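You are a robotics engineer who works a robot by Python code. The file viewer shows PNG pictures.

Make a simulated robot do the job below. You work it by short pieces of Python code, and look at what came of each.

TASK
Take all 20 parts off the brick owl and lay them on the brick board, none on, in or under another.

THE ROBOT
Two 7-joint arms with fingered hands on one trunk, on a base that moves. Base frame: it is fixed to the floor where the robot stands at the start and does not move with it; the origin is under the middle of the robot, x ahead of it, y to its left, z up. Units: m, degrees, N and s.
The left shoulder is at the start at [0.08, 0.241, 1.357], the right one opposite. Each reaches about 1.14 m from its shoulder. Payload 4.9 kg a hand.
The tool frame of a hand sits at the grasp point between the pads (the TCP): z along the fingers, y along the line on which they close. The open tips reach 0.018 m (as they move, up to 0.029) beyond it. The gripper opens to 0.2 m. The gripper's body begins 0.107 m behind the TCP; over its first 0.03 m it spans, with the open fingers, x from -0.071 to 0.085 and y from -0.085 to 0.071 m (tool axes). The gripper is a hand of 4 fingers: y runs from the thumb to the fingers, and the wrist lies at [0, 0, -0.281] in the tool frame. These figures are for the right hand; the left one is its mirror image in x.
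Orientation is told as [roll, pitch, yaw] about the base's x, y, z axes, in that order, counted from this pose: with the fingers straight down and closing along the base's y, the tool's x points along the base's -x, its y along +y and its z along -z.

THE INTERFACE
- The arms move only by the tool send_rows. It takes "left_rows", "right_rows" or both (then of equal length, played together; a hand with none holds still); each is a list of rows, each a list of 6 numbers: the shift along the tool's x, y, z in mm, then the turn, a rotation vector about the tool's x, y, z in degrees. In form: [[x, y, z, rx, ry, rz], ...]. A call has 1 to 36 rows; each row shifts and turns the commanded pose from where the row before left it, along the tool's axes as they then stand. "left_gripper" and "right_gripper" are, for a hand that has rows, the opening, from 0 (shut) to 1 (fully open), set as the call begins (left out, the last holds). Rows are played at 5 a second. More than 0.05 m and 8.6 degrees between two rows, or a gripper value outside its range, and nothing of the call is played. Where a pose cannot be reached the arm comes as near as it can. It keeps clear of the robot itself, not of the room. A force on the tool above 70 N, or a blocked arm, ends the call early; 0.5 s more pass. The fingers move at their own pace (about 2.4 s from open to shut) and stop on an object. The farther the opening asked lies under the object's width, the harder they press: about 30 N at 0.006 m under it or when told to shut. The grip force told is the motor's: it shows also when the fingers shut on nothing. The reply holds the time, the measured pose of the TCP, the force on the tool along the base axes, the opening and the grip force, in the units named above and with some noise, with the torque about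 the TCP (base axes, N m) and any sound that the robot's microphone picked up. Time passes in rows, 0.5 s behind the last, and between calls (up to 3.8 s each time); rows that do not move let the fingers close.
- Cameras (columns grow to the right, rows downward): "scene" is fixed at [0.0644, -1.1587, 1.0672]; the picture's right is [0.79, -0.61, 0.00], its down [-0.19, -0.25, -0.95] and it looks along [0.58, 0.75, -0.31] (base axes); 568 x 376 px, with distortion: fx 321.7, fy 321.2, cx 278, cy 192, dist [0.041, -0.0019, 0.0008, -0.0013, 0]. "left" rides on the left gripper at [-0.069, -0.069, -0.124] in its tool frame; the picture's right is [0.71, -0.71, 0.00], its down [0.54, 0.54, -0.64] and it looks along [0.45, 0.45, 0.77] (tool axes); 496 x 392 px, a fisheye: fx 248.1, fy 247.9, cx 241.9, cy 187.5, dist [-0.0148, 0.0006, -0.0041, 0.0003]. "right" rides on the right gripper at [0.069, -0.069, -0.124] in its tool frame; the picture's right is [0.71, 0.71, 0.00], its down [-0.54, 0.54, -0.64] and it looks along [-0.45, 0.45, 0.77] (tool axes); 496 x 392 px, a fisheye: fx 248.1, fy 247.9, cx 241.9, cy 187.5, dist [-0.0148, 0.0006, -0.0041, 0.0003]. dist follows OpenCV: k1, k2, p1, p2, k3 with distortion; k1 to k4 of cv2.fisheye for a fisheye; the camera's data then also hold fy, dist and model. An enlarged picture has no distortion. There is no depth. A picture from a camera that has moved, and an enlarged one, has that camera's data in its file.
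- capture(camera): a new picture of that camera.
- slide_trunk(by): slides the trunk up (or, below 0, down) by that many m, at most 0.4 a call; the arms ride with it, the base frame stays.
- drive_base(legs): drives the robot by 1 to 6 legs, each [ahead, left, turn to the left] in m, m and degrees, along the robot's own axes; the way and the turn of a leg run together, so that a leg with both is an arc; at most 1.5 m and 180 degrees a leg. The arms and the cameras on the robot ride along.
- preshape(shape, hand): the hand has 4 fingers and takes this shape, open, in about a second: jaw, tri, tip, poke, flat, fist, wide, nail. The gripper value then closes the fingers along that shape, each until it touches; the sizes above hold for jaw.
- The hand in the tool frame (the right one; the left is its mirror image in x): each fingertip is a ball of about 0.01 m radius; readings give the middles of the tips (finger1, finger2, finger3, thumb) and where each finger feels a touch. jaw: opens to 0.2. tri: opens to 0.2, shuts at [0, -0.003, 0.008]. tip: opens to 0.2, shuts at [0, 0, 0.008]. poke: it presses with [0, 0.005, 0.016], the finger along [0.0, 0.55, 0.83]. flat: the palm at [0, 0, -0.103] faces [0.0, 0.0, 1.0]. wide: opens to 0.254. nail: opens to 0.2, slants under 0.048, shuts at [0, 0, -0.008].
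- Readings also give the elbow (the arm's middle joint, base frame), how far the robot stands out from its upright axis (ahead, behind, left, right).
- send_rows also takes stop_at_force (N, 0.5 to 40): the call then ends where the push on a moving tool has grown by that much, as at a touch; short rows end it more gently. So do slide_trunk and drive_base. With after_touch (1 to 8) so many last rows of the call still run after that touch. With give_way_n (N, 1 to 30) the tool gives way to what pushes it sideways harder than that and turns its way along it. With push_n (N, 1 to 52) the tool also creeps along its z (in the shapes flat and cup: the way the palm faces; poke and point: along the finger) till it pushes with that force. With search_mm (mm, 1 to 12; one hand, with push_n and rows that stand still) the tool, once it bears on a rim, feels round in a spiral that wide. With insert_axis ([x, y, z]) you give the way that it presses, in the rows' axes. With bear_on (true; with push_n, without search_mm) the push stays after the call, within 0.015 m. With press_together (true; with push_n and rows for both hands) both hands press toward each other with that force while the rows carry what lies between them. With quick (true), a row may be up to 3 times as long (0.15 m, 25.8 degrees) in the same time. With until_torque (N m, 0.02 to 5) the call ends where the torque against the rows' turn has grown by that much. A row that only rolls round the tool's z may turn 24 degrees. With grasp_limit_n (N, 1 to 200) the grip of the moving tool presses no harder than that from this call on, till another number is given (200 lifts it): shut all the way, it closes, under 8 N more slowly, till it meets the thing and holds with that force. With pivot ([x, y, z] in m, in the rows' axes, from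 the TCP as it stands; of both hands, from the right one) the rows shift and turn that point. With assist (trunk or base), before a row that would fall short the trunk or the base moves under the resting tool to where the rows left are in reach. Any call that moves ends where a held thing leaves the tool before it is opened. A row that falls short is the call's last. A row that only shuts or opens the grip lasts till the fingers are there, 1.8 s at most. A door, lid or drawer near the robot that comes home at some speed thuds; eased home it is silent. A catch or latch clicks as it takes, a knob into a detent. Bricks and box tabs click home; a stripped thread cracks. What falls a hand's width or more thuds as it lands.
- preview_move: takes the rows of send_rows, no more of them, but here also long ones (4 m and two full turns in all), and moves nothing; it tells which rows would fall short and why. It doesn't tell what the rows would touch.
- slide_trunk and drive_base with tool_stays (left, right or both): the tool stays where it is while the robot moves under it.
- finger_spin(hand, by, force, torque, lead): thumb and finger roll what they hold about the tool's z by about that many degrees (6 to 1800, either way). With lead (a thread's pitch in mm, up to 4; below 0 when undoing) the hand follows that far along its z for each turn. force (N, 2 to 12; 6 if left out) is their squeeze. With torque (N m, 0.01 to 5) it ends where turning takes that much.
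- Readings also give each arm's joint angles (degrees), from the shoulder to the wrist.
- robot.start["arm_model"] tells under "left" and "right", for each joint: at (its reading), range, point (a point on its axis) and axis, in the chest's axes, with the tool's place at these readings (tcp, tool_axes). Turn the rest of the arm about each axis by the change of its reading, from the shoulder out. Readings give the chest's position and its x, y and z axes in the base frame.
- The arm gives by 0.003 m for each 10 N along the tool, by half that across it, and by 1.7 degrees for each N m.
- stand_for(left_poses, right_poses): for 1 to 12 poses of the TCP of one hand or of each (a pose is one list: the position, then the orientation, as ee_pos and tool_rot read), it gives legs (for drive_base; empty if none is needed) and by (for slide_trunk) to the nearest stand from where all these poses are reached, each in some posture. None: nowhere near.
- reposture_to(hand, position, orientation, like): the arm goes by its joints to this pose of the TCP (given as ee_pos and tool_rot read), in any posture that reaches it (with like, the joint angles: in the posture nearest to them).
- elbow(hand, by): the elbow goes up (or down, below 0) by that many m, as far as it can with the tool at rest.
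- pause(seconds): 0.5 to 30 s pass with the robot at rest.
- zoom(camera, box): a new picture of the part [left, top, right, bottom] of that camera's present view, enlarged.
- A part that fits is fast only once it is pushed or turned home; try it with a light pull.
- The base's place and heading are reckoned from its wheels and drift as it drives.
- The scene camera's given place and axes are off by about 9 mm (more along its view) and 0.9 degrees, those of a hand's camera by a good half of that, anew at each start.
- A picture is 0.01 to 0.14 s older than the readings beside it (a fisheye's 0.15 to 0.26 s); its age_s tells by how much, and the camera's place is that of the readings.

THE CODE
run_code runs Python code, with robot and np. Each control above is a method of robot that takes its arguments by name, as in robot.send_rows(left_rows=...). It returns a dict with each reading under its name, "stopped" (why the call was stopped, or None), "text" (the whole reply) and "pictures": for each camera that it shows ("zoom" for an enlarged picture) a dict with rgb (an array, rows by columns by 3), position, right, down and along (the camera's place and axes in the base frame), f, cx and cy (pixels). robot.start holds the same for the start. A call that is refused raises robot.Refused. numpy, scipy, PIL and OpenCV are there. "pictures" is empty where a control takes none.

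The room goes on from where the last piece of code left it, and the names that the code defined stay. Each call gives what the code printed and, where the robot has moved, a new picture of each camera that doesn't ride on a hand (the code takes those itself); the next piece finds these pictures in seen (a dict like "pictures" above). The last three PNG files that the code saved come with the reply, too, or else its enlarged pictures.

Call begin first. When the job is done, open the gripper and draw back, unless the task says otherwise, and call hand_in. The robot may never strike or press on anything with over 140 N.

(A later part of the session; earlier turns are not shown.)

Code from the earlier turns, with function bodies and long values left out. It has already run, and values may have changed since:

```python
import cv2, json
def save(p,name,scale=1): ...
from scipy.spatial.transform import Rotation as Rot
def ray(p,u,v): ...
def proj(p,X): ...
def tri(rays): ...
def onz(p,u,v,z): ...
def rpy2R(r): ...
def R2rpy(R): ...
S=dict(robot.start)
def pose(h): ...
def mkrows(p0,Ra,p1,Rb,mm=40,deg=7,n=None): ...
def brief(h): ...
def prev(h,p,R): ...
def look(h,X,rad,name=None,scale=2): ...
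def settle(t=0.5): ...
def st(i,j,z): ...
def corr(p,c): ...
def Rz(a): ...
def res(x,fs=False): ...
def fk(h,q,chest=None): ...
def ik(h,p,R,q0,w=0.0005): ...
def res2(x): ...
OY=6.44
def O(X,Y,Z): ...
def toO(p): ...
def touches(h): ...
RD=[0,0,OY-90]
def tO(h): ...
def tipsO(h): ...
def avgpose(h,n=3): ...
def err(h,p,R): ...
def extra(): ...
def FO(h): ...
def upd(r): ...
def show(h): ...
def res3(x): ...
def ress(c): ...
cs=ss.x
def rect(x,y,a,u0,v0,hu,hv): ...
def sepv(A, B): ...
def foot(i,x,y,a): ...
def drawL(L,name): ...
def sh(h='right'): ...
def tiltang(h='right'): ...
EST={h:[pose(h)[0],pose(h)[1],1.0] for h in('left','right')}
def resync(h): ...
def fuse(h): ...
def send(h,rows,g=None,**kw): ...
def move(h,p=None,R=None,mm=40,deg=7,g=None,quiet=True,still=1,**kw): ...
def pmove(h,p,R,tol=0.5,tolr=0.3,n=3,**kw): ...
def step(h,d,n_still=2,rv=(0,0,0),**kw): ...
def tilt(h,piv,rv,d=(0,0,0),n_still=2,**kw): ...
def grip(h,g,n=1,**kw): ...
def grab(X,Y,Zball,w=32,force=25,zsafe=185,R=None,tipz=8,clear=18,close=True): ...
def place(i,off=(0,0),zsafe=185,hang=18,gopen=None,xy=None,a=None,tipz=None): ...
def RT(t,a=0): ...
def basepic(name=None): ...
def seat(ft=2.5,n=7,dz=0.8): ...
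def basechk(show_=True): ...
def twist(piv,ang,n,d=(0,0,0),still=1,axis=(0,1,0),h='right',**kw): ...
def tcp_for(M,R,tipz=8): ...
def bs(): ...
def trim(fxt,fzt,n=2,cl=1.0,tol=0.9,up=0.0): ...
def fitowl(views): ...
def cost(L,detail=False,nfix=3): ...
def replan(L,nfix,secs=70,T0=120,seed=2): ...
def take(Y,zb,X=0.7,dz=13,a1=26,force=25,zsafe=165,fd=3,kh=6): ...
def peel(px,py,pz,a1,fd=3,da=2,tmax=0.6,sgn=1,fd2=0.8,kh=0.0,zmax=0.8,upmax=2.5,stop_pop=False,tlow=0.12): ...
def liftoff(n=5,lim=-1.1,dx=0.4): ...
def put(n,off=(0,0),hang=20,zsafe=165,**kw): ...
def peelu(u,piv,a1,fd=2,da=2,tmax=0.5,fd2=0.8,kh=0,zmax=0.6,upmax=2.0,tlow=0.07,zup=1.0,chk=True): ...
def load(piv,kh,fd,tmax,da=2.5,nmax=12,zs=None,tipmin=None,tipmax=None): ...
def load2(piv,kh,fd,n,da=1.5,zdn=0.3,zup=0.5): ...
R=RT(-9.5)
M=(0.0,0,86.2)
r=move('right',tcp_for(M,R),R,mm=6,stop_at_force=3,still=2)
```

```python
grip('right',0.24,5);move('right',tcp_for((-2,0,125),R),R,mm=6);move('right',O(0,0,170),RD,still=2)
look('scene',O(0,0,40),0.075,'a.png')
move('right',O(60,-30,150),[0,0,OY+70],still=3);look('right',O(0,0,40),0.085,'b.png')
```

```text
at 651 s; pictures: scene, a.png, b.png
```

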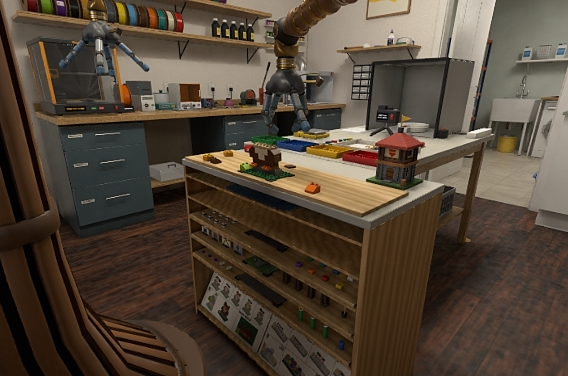

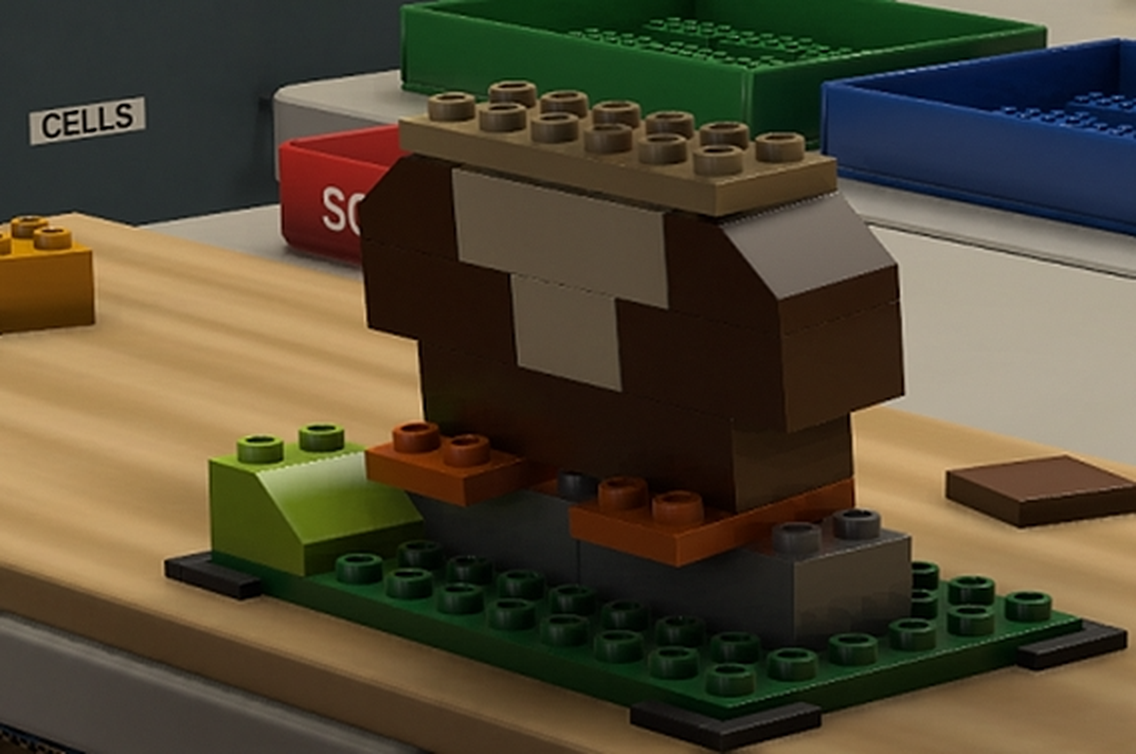

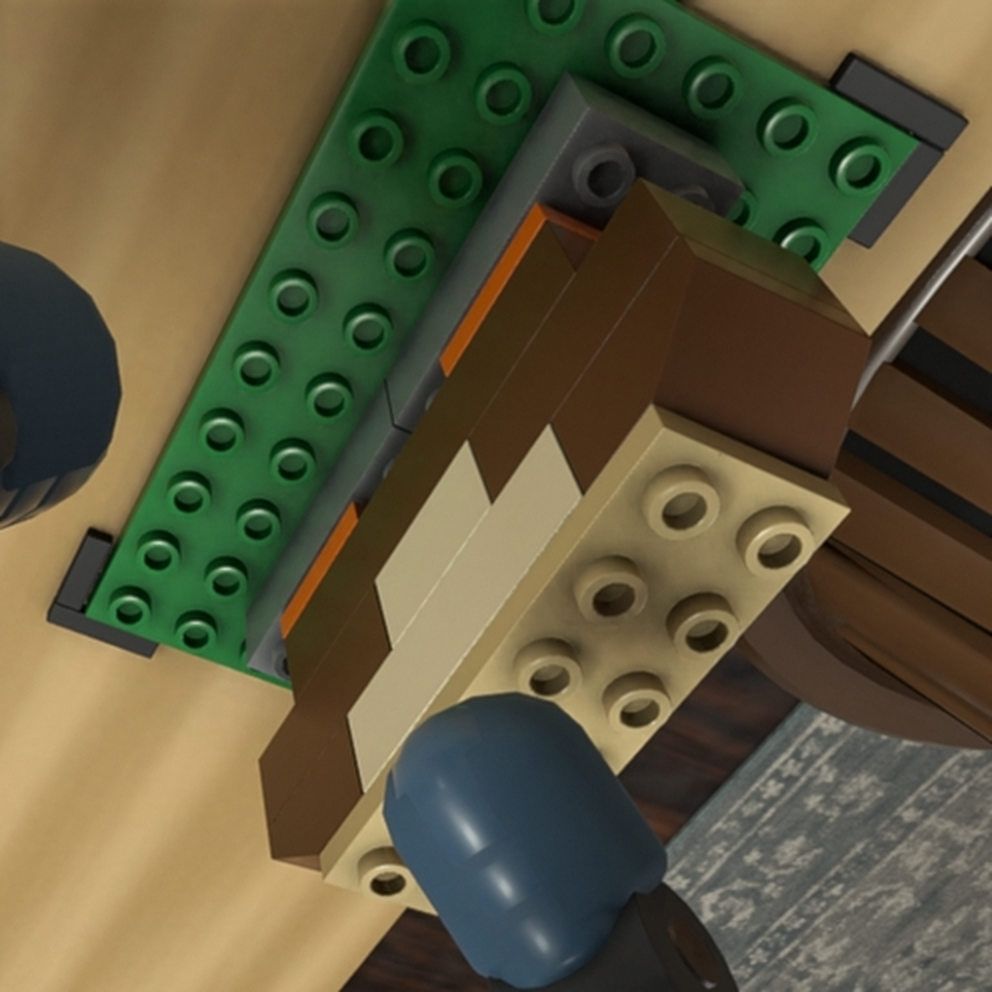

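```python
move('right',O(-3,0,150),RD,g=0.03,still=4)
R=RT(14);pmove('right',O(-2,0,128),R)
move('right',O(-2,0,105),R,mm=2,stop_at_force=2.5);sh()
for i in range(12):
    step('right',[0.25,0,-1.0],2);sh()
    if FO('right')[0][2]>26 or sum(e.count('click') for e in extra())>0: break
bs();look('scene',O(0,0,40),0.075,'a.png')
```

```text
O [ -1.6  -0.8 116.8] tilt 14.3 F [-0.2 -0.8  0.7] T [ 0.01 -0.03  0.01] w 0.0066 gf 0.1 [[3.2, -2.8, 96.6]] ['stopped in row 8 (right hand): the force on the tool changed']
O [ -1.6  -0.7 117.2] tilt 14.3 F [0.5 0.4 2.4] T [-0.01 -0.05  0.  ] w 0.0053 gf 0.1 [[3.1, -1.7, 96.6]] []
O [ -1.   -1.2 116.5] tilt 14.3 F [-0.1 -0.3  4. ] T [ 0.02 -0.03 -0.01] w 0.0053 gf 0.0 [[3.1, -2.9, 95.5]] []
O [ -0.9  -0.7 116.1] tilt 14.2 F [ 0.2 -0.2  6.6] T [-0.04 -0.05  0.02] w 0.006 gf 0.1 [[3.8, -2.7, 96.6]] []
O [ -0.5  -0.8 116.1] tilt 14.3 F [-1.  -0.3  8.1] T [-0.03 -0.07  0.03] w 0.0059 gf 0.1 [[3.9, -2.2, 96.1]] []
O [ -0.1  -0.4 118.2] tilt 14.2 F [-0.3 -0.4 11.6] T [-0.03 -0.06  0.  ] w 0.0054 gf 0.0 [[5.0, -1.2, 97.1]] []
O [  0.1  -1.8 117.1] tilt 14.0 F [ 0.3 -0.2 13.1] T [-0.04 -0.06  0.  ] w 0.0067 gf 0.1 [[5.8, -2.8, 97.2]] []
O [  0.5  -0.1 116.4] tilt 14.0 F [ 0.8 -0.4 16. ] T [-0.03 -0.12 -0.03] w 0.0058 gf 0.1 [[5.8, -1.3, 95.6]] []
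O [  2.5   0.2 117.8] tilt 13.9 F [ 1.8 -1.2 17.8] T [-0.08 -0.14 -0.02] w 0.0055 gf 0.0 [[8.6, -0.6, 96.3]] []
O [  3.3  -1.  116.6] tilt 13.8 F [ 2.9 -0.9 19.5] T [-0.   -0.18  0.  ] w 0.0055 gf 0.1 [[9.1, -1.9, 94.6]] ['heard: click, click']
     base up [-0. -0. -0. -0. -0.] right 0.5
at 667 s; pictures: scene, a.png
```

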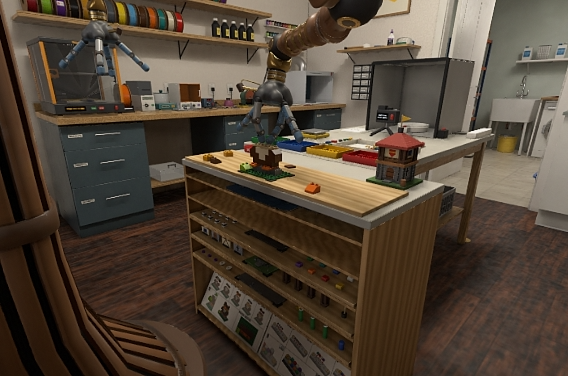

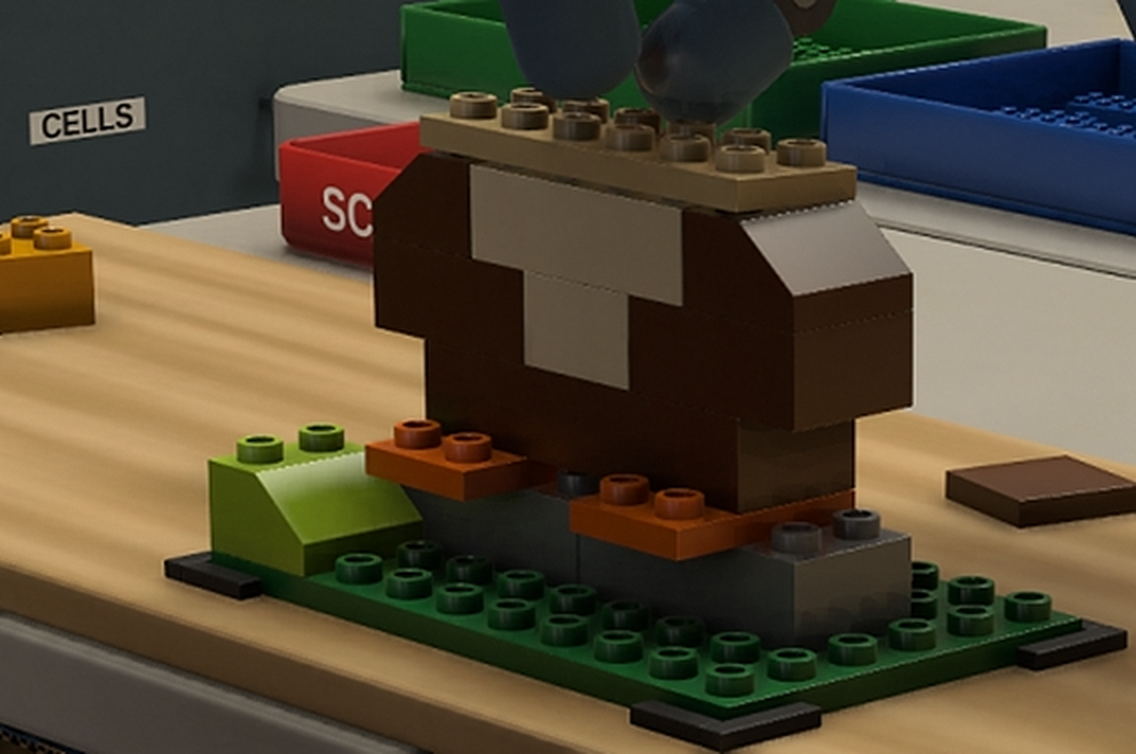

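```python
step('right',[-2,0,10],2);settle();resync('right')
R=RT(-9.5);M=(0.5,0,86.6)
move('right',O(0,0,135),R,g=0.25,still=5,mm=10)
pmove('right',tcp_for((0.5,0,112),R),R);pmove('right',tcp_for((0.5,0,106),R),R)
r=move('right',tcp_for(M,R),R,mm=6,stop_at_force=3,still=2);assert not r['stopped']
pmove('right',tcp_for(M,R),R,n=2,tol=0.4);print(tipsO('right'))
grip('right',0,1,grasp_limit_n=30);step('right',[0,0,0],4);sh();bs()
seat(1.5,dz=0.6);bs()
look('scene',O(0,0,80),0.055,'b.png')
```

```text
[[-3.5, 146.5, 107.3], [35.1, 0.3, 92.6], [-2.9, -144.4, 106.5], [-34.7, 0.2, 80.7]]
O [-1.4  0.3 93.8] tilt -9.3 F [-0.7  0.  -0. ] T [-0.01  0.05 -0.01] w 0.0298 gf 30.1 [[16.5, 0.6, 91.2], [-15.0, 0.9, 84.0]] []
     base up [1.1 1.2 1.4 1.3 1.2] right 1.1
O [-2.8 -0.4 91.8] tilt -9.1 F [-0.7 -0.6  2.2] T [-0.01  0.13  0.  ] w 0.0303 gf 30.7 [[15.6, -0.3, 88.4], [-15.8, -0.0, 82.6]] []
     base up [-0. -0. -0. -0. -0.] right 1.1
at 683 s; pictures: scene, b.png
```

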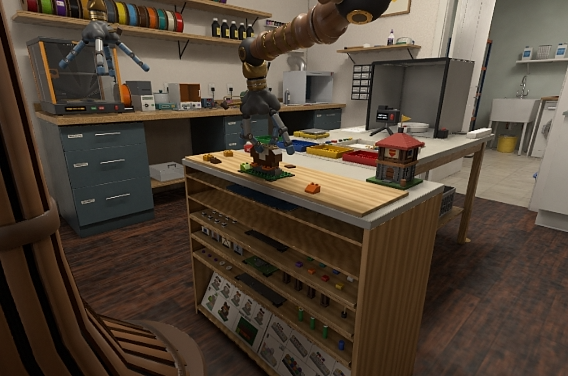

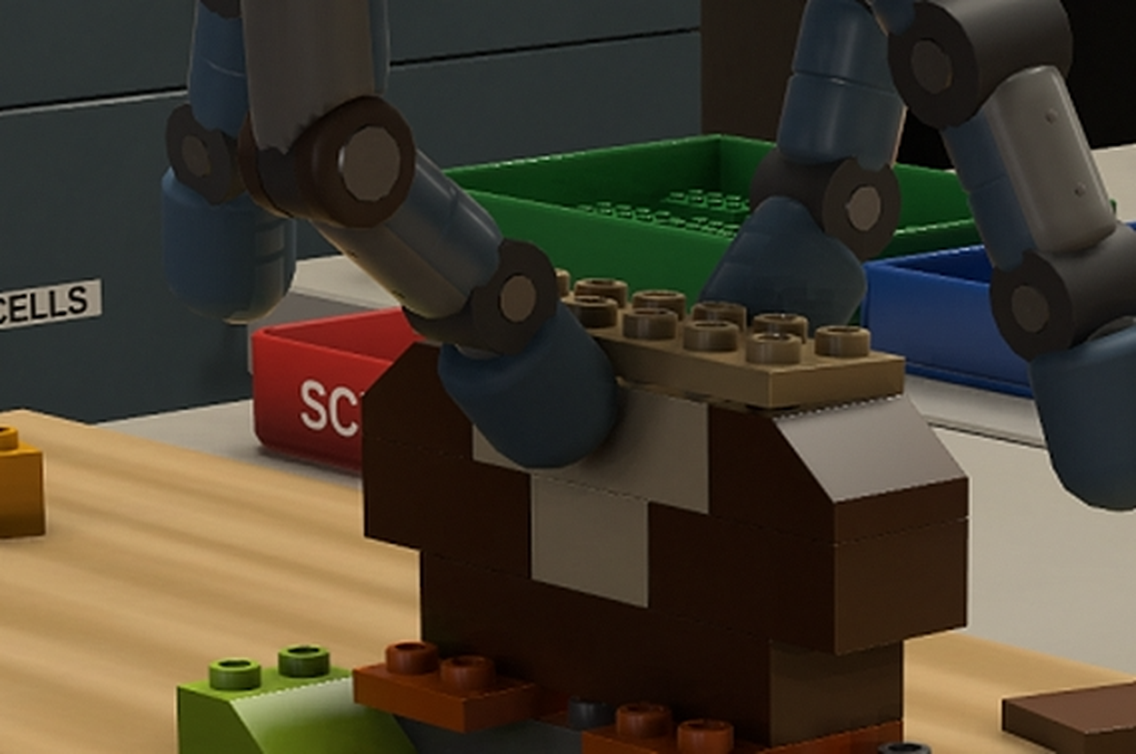

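```python
def mktrack(P):
    z0=robot.zoom(camera='scene',box=[240,128,292,166])['pictures']['zoom'];q=corr(z0,cs);u,v=np.round(proj(q,O(*P))[0]).astype(int)
    g0=cv2.cvtColor(z0['rgb'],cv2.COLOR_RGB2GRAY).astype(np.float32);t=g0[v-9:v+12,u-15:u+16];s_=np.linalg.norm(O(*P)-q['position'])/q['f']*1000
    def f():
        g1=cv2.cvtColor(robot.zoom(camera='scene',box=[240,128,292,166])['pictures']['zoom']['rgb'],cv2.COLOR_RGB2GRAY).astype(np.float32)
        m=cv2.matchTemplate(cv2.resize(g1[v-9-16:v+12+5,u-15-10:u+16+10],None,fx=3,fy=3),cv2.resize(t,None,fx=3,fy=3),cv2.TM_CCOEFF_NORMED);_,mx,_,l=cv2.minMaxLoc(m)
        return round((l[0]/3-10)*s_,1),round(-(l[1]/3-16)*s_,1)
    return f
trk=mktrack((-8,-40,93))
tprev=0
for i in range(14):
    f,t=FO('right');tq=max(-t[1],0)+0.05;rise=trk()[1]
    piv=(0,0,87) if rise<0.25 else (13,0,84.5)
    twist(piv,2.5 if tq<0.38 else 1.5,1,d=(float(np.clip(0.3*(f[0]-min(9*tq,4.2)),-.9,.6)),float(np.clip(0.2*f[1],-.4,.4)),float(np.clip((f[2]-2.0)*0.25,-0.5,0.4))),still=2)
    o,_=basechk(False);f,t=FO('right');tt=[x for x in (tO('right') or []) if x];tk=trk()
    print('%5.1f'%tiltang(),'F',f,'Ty',t[1],'gf',S['right_grasp_force'],'tz',[x[2] for x in tt],'up',o[[0,2,4],1].round(1),'plate',tk,*extra())
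    if extra() or abs(t[1])>0.68 or o[:,1].max()>1.8 or S['right_grasp_force']<20 or len(tt)<2 or abs(t[1])<tprev-0.2 or tk[1]>1.6 or tt[0][2]<79.5 or tt[1][2]>91.5+tk[1]*1.3: break
    tprev=abs(t[1])
look('scene',O(0,0,55),0.08,'a.png');look('right',O(0,0,88),0.04,'b.png')
```

```text
-6.9 F [ 0.3 -1.   0.5] Ty -0.04 gf 29.8 tz [88.2, 83.9] up [ 0.1 -0.   0.1] plate (np.float64(-0.1), np.float64(-0.0))
 -4.6 F [ 0.6 -0.4 -0.3] Ty -0.05 gf 29.9 tz [88.6, 83.9] up [-0.  -0.   0.1] plate (np.float64(-0.5), np.float64(-0.0))
 -2.2 F [1.4 0.  0.5] Ty -0.11 gf 30.0 tz [87.0, 84.2] up [-0.1 -0.1 -0. ] plate (np.float64(-0.9), np.float64(-0.1))
  0.4 F [ 1.8 -0.8  2.8] Ty -0.15 gf 29.8 tz [86.3, 83.9] up [-0.3 -0.1 -0.1] plate (np.float64(-1.1), np.float64(-0.1))
  2.5 F [ 1.4 -0.6  1.9] Ty -0.16 gf 30.4 tz [86.2, 84.0] up [-0.3 -0.3 -0.1] plate (np.float64(-1.2), np.float64(-0.1))
  5.2 F [ 3.2 -0.2  2.2] Ty -0.24 gf 30.1 tz [85.4, 85.2] up [-0.1 -0.3 -0.1] plate (np.float64(-1.3), np.float64(-0.1))
  7.6 F [ 3.5 -0.5  0.9] Ty -0.28 gf 29.9 tz [84.5, 87.2] up [-0.1 -0.3 -0.1] plate (np.float64(-1.2), np.float64(-0.1))
  9.9 F [3.9 0.4 0.9] Ty -0.38 gf 29.8 tz [84.8, 88.4] up [-0.1 -0.3 -0.3] plate (np.float64(-0.9), np.float64(-0.0))
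 11.2 F [ 4.3 -0.   2.2] Ty -0.48 gf 30.0 tz [82.7, 88.6] up [-0.1 -0.3 -0.3] plate (np.float64(-0.7), np.float64(0.1))
 12.4 F [4.1 1.1 2.3] Ty -0.53 gf 29.8 tz [79.8, 88.0] up [-0.1 -0.3 -0.3] plate (np.float64(-0.5), np.float64(0.3))
 13.7 F [4.2 0.2 2. ] Ty -0.58 gf 30.3 tz [79.1, 90.0] up [-0.1 -0.3 -0.3] plate (np.float64(0.2), np.float64(0.7))
at 691 s; pictures: scene, a.png, b.png
```

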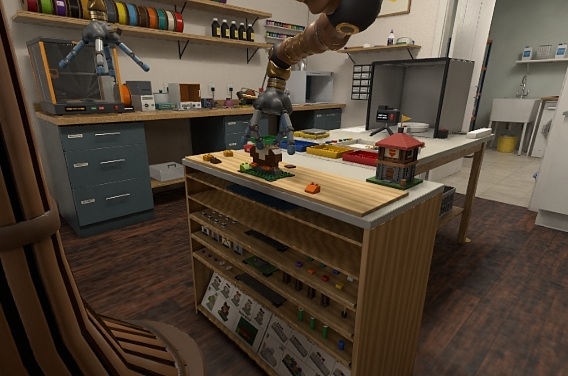

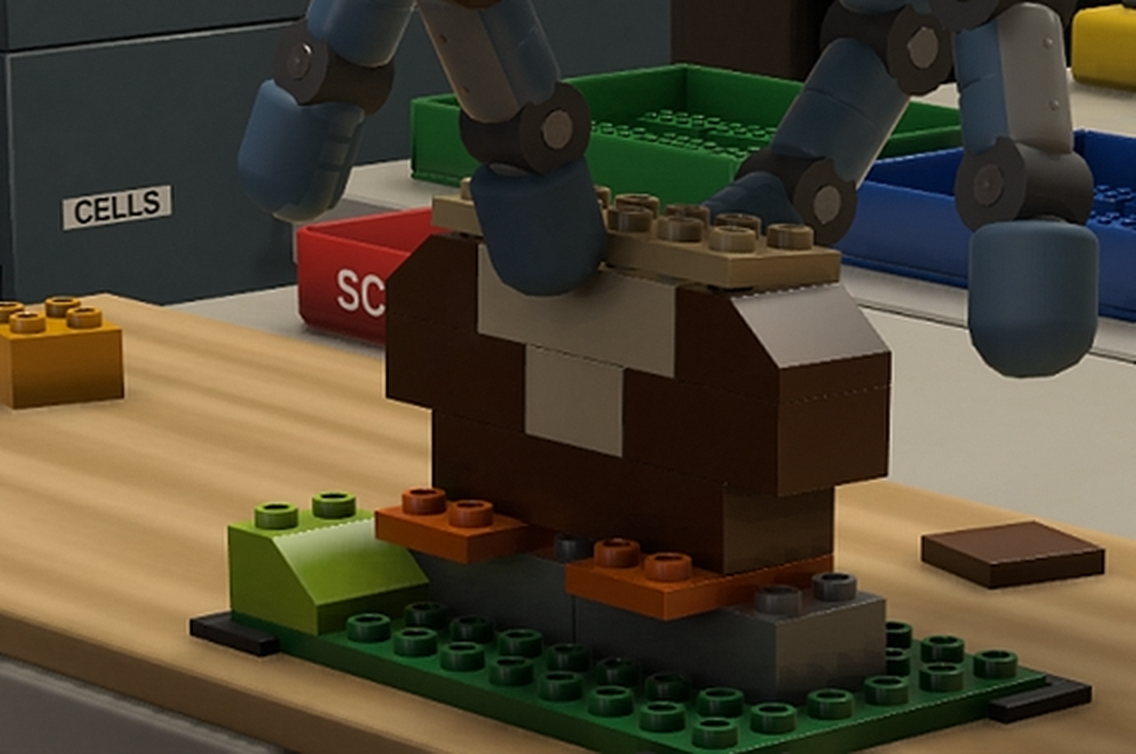

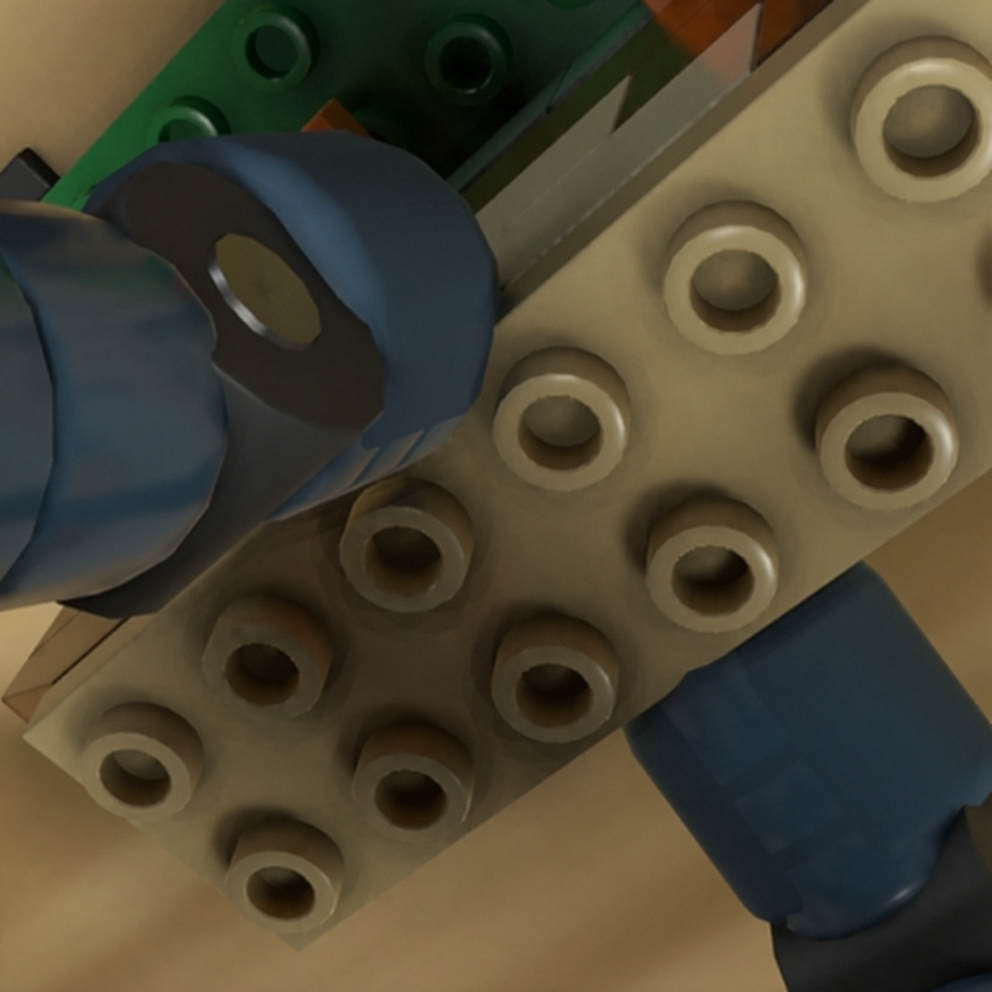

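```python
for i in range(6):
    f,t=FO('right')
    twist((0,0,86),-2.5,1,d=(float(np.clip(0.3*(f[0]+min(t[1]+0.1,0)*8),-.6,1.0)),0.2*f[1],float(np.clip((f[2]-2.0)*0.25,-0.6,0.6))),still=2);sh()
    if FO('right')[1][1]>-0.08: break
grip('right',0.24,5);move('right',EST['right'][0]+[0,0,0.035],None,mm=8);basechk()
move('right',O(0,-60,190),RD,still=2)
look('scene',O(0,0,55),0.07,'a.png')
move('left',[0.42,0.10,1.05],[0,0,-30],still=2);print(S['left_joint angles'])
for shp in ('tri','fist','flat','poke'):
    upd(robot.preshape(shape=shp,hand='left'));settle(1.0);print(shp,S['left_grip_width'],S['left_fingertips'])
look('scene',pose('left')[0]+[0,0,0.06],0.16,'b.png')
```

```text
O [ 1.2 -0.8 92.3] tilt 11.8 F [1.8 0.4 1.1] T [ 0.02 -0.35 -0.04] w 0.0299 gf 29.9 [[17.0, -0.8, 80.6], [-15.1, -0.7, 89.4]] ['heard: pop']
O [-0.5  0.4 90.9] tilt 9.7 F [ 0.7 -0.8  1.6] T [ 0.04 -0.22  0.01] w 0.0297 gf 30.1 [[18.0, 0.1, 82.6], [-13.7, 0.2, 88.3]] []
O [-0.7 -1.  91.8] tilt 7.5 F [-0.1 -0.4  1.3] T [-0.02 -0.06  0.01] w 0.0293 gf 30.5 [[17.7, -2.1, 83.5], [-14.0, -0.8, 88.6]] []
base right mm [-0.3 -0.3 -0.3 -0.1 -0.3] up mm [-0.1 -0.3 -0.3 -0.3 -0.3]
[88.1, 107.3, -103.3, 142.0, 90.3, -67.9, 103.7]
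tri 0.1998 [[-0.1111, 0.0005, 0.008], [0.0001, 0.1095, 0.0079], [0.1106, -0.0001, 0.0082], [-0.0004, -0.1099, 0.0077]]
fist 0.0 [[-0.0064, -0.008, -0.0112], [0.0029, 0.0017, -0.011], [0.0053, -0.0105, -0.0109], [-0.0005, 0.0023, -0.0278]]
flat 0.0001 [[-0.0312, 0.0059, 0.0187], [0.0017, 0.039, 0.0204], [0.0324, 0.0034, 0.0182], [0.0007, 0.0314, -0.0136]]
poke 0.0001 [[-0.034, -0.0006, -0.0383], [-0.0003, 0.0346, -0.0383], [0.0343, 0.0006, -0.0387], [-0.001, 0.0, 0.0082]]
at 708 s; pictures: scene, a.png, b.png
```

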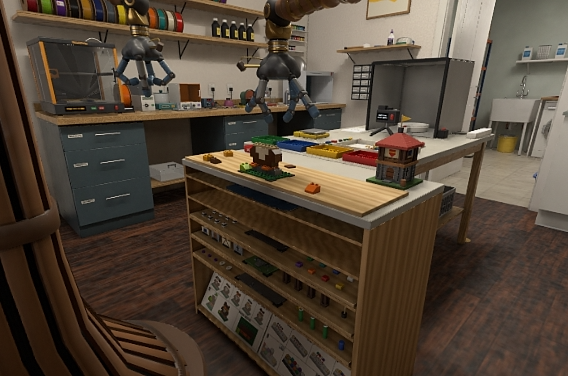

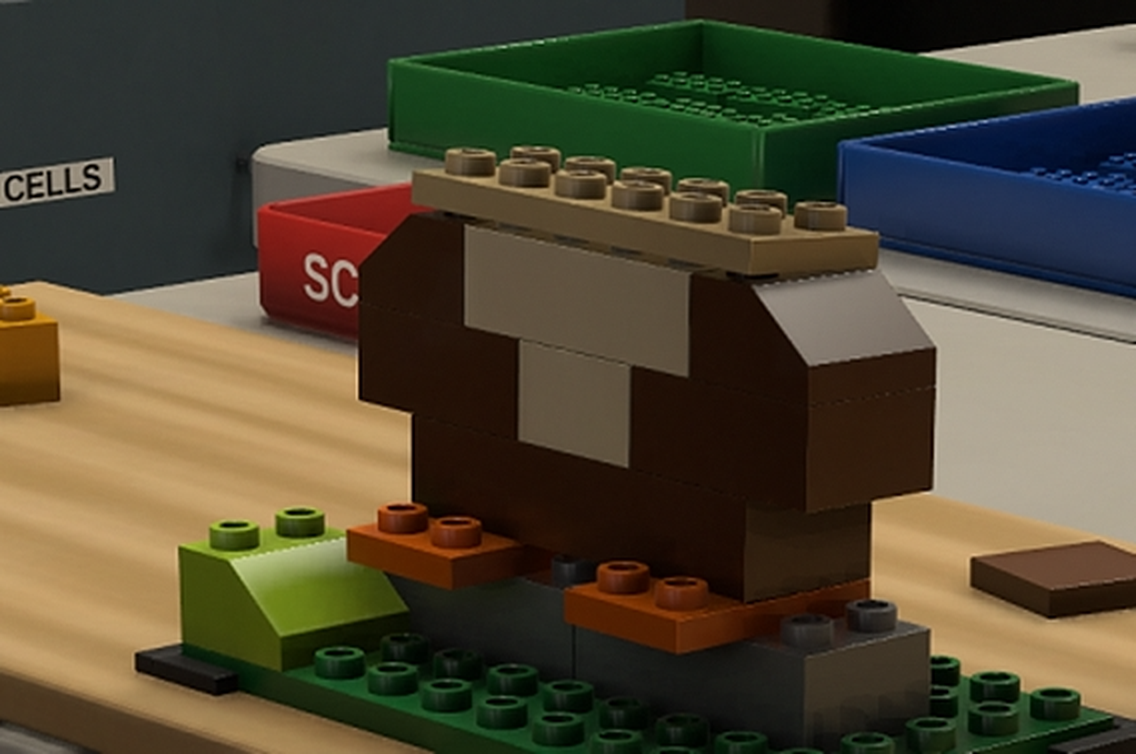

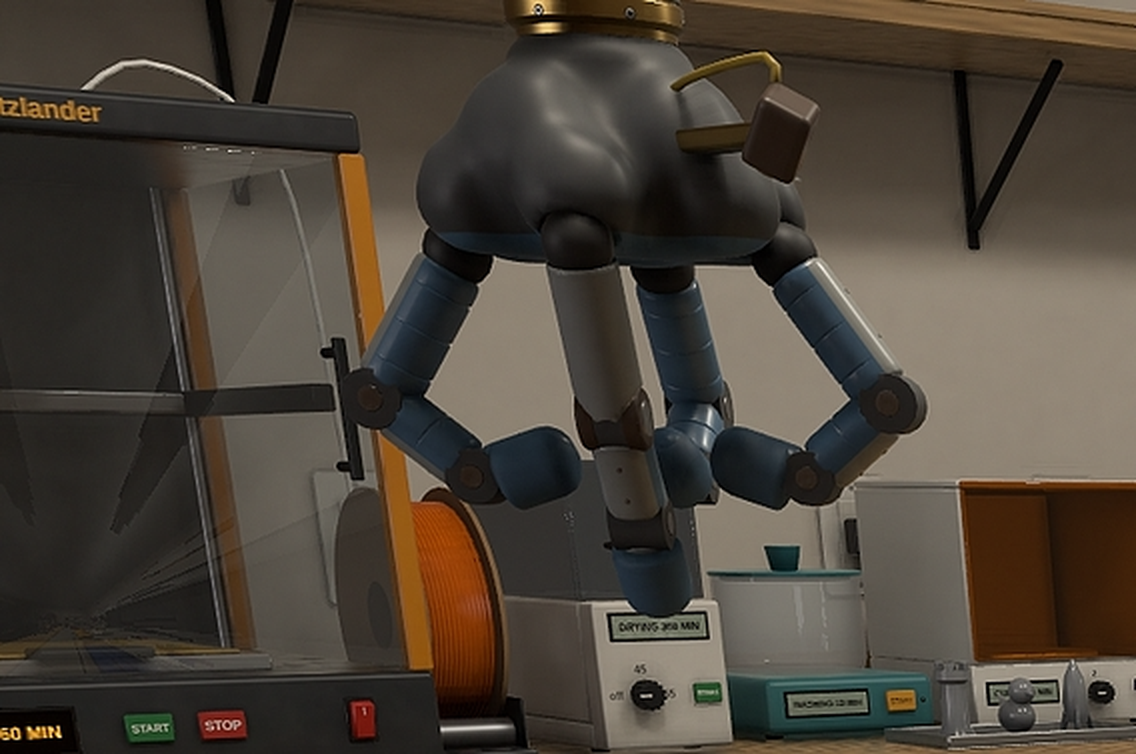

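```python
def chain(dirv,pts,rads):
    P=[np.array([dirv[0]*r,dirv[1]*r,z],float) for r,z in pts];out=[]
    for k in range(len(P)-1):
        n=max(2,int(np.linalg.norm(P[k+1]-P[k])/10)+1)
        for s_ in np.linspace(0,1,n): out.append(list(P[k]*(1-s_)+P[k+1]*s_)+[rads[k]])
    return out
def body(h):
    sx=1 if h=='right' else -1
    o=[[0,0,-155,62]]+[[a*52,b*52,-135,30] for a,b in[(1,0),(-1,0),(0,1),(0,-1)]]+[[0,0,z,38] for z in range(-200,-330,-25)]+[[sx*72,-72,-135,22],[sx*52,-52,-140,12]]
    return o
def handR(w=32,gripping=True):
    o=body('right');r=w/2+9
    for d in[(0,1),(0,-1)]: o+=chain(d,[(r,8),(r+13,-12),(58+r*0.2,-48),(58,-112)],[12,12,13])
    for d in[(1,0),(-1,0)]: o+=chain(d,[(115,6),(114,-18),(100,-58),(58,-112)] if gripping else [(146,-13),(133,-32),(104,-66),(58,-112)],[11,12,13])
    return np.array(o)
def handLpoke():
    o=chain((0,-1),[(1,8),(14,-12),(48,-46),(58,-112)],[12,12,13])+body('left')
    for d in[(0,1),(1,0),(-1,0)]: o+=chain(d,[(35,-38),(59,-34),(92,-62),(58,-114)],[11,12,13])
    return np.array(o)
def xf(H,p,R): return np.concatenate([H[:,:3]@R.T+p,H[:,3:]],1)
def boxd(H,lo,hi): return (np.linalg.norm(np.maximum(0,np.maximum(np.array(lo)-H[:,:3],H[:,:3]-np.array(hi))),axis=1)-H[:,3])
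def RO(R): return Rz(OY).T@R
def Rleft(az,pit,roll):
    z=np.array([np.cos(np.radians(pit))*np.cos(np.radians(az)),-np.cos(np.radians(pit))*np.sin(np.radians(az)),-np.sin(np.radians(pit))])
    y=np.array([0,0,-1.]);y-=z*(y@z);y/=np.linalg.norm(y);x=np.cross(y,z)
    return np.stack([x,y,z],1)@Rot.from_euler('z',roll,degrees=True).as_matrix()
def rposes(M,tilts,w=32,a=0):
    out=[]
    for t in tilts:
        R=RO(RT(t,a))
        for g,ww in((True,w),(False,w+18)): out.append(xf(handR(ww,g),np.array(M)-R[:,2]*8,R))
    return np.concatenate(out)
def searchL(tip,RH,boxes,top=8):
    HL=handLpoke();res=[]
    for az in range(-10,75,10):
        for pit in range(0,60,5):
            for roll in range(-180,180,15):
                R=Rleft(az,pit,roll);fd=R@np.array([0,0.55,0.83])
                if fd[2]>-0.35: continue
                H=xf(HL,np.array(tip)-R@np.array([0,-1,8.]),R)
                ce=min([boxd(H[3:],*b).min() for b in boxes]+[boxd(H[3:],(-80,-500,-900),(500,500,-5)).min()])
                if ce<2: continue
                ch=(np.linalg.norm(H[:,None,:3]-RH[None,:,:3],axis=2)-H[:,None,3]-RH[None,:,3]).min()
                res.append((round(min(ch,ce*3),1),round(ch,1),round(ce,1),az,pit,roll,round(fd[2],2)))
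    res.sort(reverse=True);return res[:top]
BX=[((-16,-64,0),(16,64,93)),((-32,16,19),(-16,48,29)),((-32,-48,19),(-16,-16,29)),((-48,48,0),(-16,80,23)),((-55,228,-5),(150,340,18))]
RH=rposes((0,-10,87),(-18,0,24))
for tip in[(-32,0,13),(-29,32,40)]:
    print(tip);[print(r) for r in searchL(tip,RH,BX)]
```

```text
(-32, 0, 13)
(np.float64(7.6), np.float64(11.0), np.float64(2.5), 0, 35, -30, np.float64(-0.87))
(np.float64(4.0), np.float64(4.0), np.float64(3.5), 10, 30, -15, np.float64(-0.88))
(np.float64(3.8), np.float64(3.8), np.float64(3.0), 10, 30, 75, np.float64(-0.54))
(np.float64(1.7), np.float64(1.7), np.float64(2.9), 0, 35, 75, np.float64(-0.59))
(np.float64(1.0), np.float64(1.0), np.float64(3.1), 10, 35, -15, np.float64(-0.91))
(np.float64(0.8), np.float64(0.8), np.float64(2.3), 0, 30, -15, np.float64(-0.88))
(np.float64(0.6), np.float64(0.6), np.float64(3.1), 10, 35, -105, np.float64(-0.36))
(np.float64(-0.2), np.float64(-0.2), np.float64(4.3), 0, 35, -105, np.float64(-0.36))
(-29, 32, 40)
(np.float64(14.0), np.float64(14.0), np.float64(6.2), 40, 30, -15, np.float64(-0.88))
(np.float64(12.2), np.float64(14.1), np.float64(4.1), 40, 20, -30, np.float64(-0.73))
(np.float64(12.2), np.float64(13.4), np.float64(4.1), 50, 30, -15, np.float64(-0.88))
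(np.float64(10.2), np.float64(10.2), np.float64(3.7), 50, 25, -30, np.float64(-0.78))
(np.float64(9.5), np.float64(14.1), np.float64(3.2), 0, 25, -90, np.float64(-0.35))
(np.float64(9.1), np.float64(9.1), np.float64(3.2), 0, 25, 90, np.float64(-0.35))
(np.float64(8.9), np.float64(14.3), np.float64(3.0), 30, 25, -15, np.float64(-0.83))
(np.float64(8.9), np.float64(13.5), np.float64(3.0), 0, 25, 0, np.float64(-0.85))
at 708 s; pictures: none, as the robot has not moved
```

```python
move('left',[0.40,0.22,1.10],[0,0,-30],still=1)
R=RT(-15);M=(0.0,0,87.3)
move('right',O(0,0,150),R,g=0.25,still=3)
pmove('right',tcp_for((0,0,116),R),R);pmove('right',tcp_for((0,0,108),R),R)
r=move('right',tcp_for(M,R),R,mm=6,stop_at_force=3,still=2);assert not r['stopped']
pmove('right',tcp_for(M,R),R,n=2,tol=0.4);print(tipsO('right'))
grip('right',0,1,grasp_limit_n=12);step('right',[0,0,0],3);sh();bs()
grip('right',0,2,grasp_limit_n=30);step('right',[0,0,0],2);sh();bs();print(tipsO('right'))
look('scene',O(0,0,80),0.055,'a.png');look('right',O(0,0,88),0.04,'b.png')
```

```text
[[-3.8, 144.3, 105.2], [34.7, 0.7, 95.7], [-5.8, -145.4, 106.7], [-34.1, 0.5, 77.4]]
O [-1.7  0.5 94.3] tilt -15.0 F [-0.3  0.   0.5] T [-0.02 -0.02  0.04] w 0.0308 gf 12.0 [[17.7, 0.1, 89.2], [-14.3, 0.3, 80.3]] []
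     base up [-0.3 -0.3 -0.3 -0.3 -0.1] right -0.2
O [-1.6  0.  94.6] tilt -15.2 F [0.5 1.9 0.4] T [ 0.04 -0.12 -0.06] w 0.031 gf 30.6 [[17.4, -0.5, 89.5], [-14.1, 0.0, 81.4]] []
     base up [-0.  -0.1 -0.1 -0.1 -0.3] right -0.0
[[0.1, 115.5, 89.3], [21.4, 0.2, 94.1], [0.2, -116.5, 88.8], [-21.0, -0.3, 81.7]]
at 719 s; pictures: scene, a.png, b.png
```

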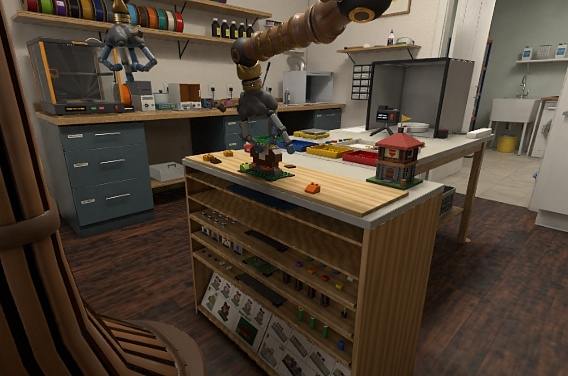

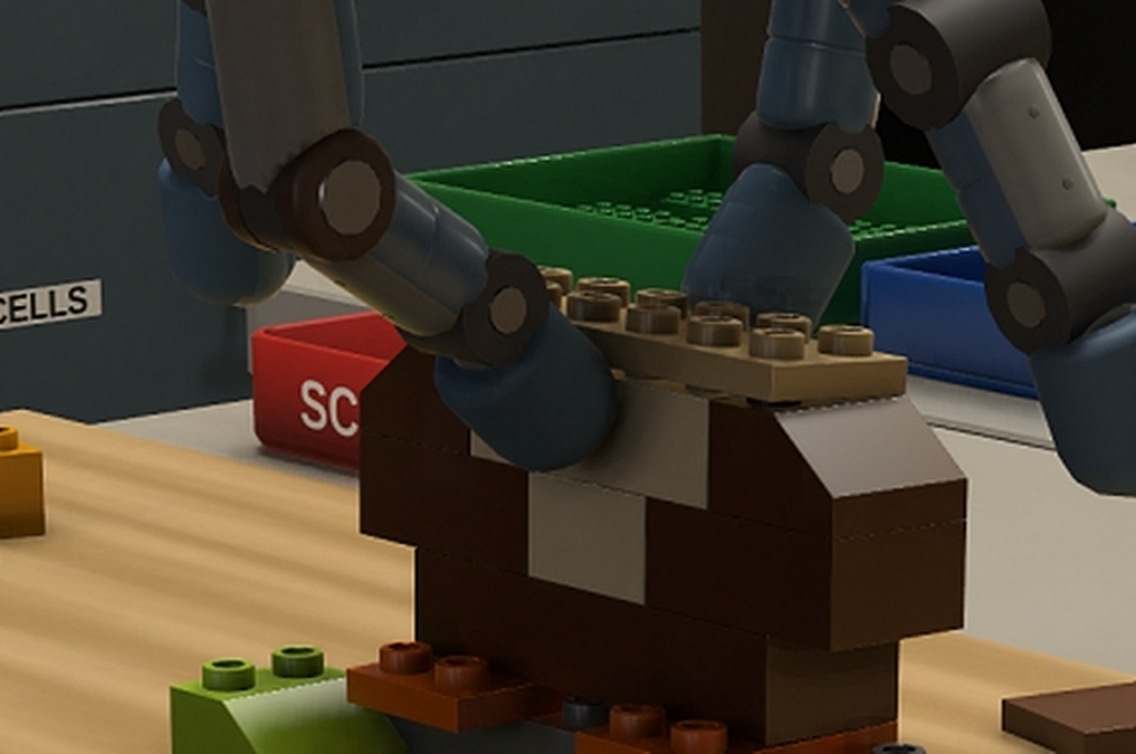

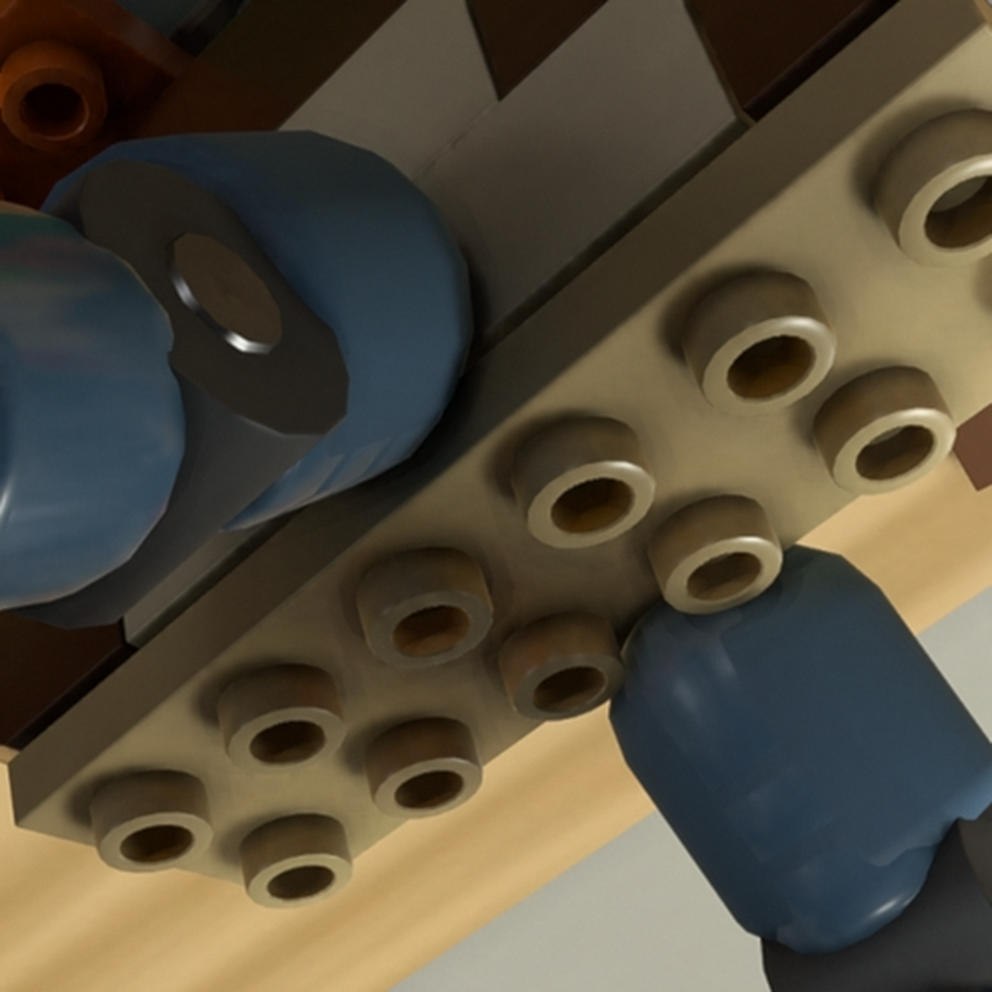

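```python
trk=mktrack((-8,-40,94.3));trk2=mktrack((-16,-32,70))
tprev=0
for i in range(14):
    f,t=FO('right');tq=max(-t[1],0)+0.05;rise=trk()[1]
    piv=(0,0,87) if rise<0.25 else (13,0,84.5)
    twist(piv,2.5 if tq<0.38 else 1.5,1,d=(float(np.clip(0.3*(f[0]-min(9*tq,4.5)),-.9,.6)),float(np.clip(0.2*f[1],-.4,.4)),float(np.clip((f[2]-1.5)*0.25,-0.4,0.3))),still=2)
    o,_=basechk(False);f,t=FO('right');tt=[x for x in (tO('right') or []) if x];tk=trk();tp=tipsO('right')
    print('%5.1f'%tiltang(),'F',f,'Ty',t[1],'gf',S['right_grasp_force'],'tz',[x[2] for x in tt],'tips',tp[1][2],tp[3][2],'up',o[[0,2,4],1].round(1),'plate',np.array(tk),*extra())
    if extra() or abs(t[1])>0.62 or o[:,1].max()>1.8 or S['right_grasp_force']<20 or len(tt)<2 or abs(t[1])<tprev-0.2 or tk[1]>2.2 or tt[0][2]<82 or tt[1][2]>92+tk[1]*1.3: break
    tprev=abs(t[1])
look('scene',O(0,0,55),0.08,'a.png');look('right',O(0,0,88),0.04,'b.png')
```

```text
-13.2 F [ 1.6 -0.3  2. ] Ty -0.3 gf 29.8 tz [90.2, 82.7] tips 93.5 82.6 up [-0.3 -0.3 -0.3] plate [-0.2 -0.1]
-10.7 F [ 2.9 -0.4  3.1] Ty -0.3 gf 30.0 tz [91.6, 84.9] tips 95.0 85.8 up [-0.3 -0.3 -0.3] plate [-0.2 -0.1]
 -8.2 F [ 2.4 -0.1  5.9] Ty -0.2 gf 17.2 tz [90.1, 89.2] tips 95.5 89.1 up [-0.3 -0.4 -0.3] plate [-0.2 -0.1]
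at 721 s; pictures: scene, a.png, b.png
```

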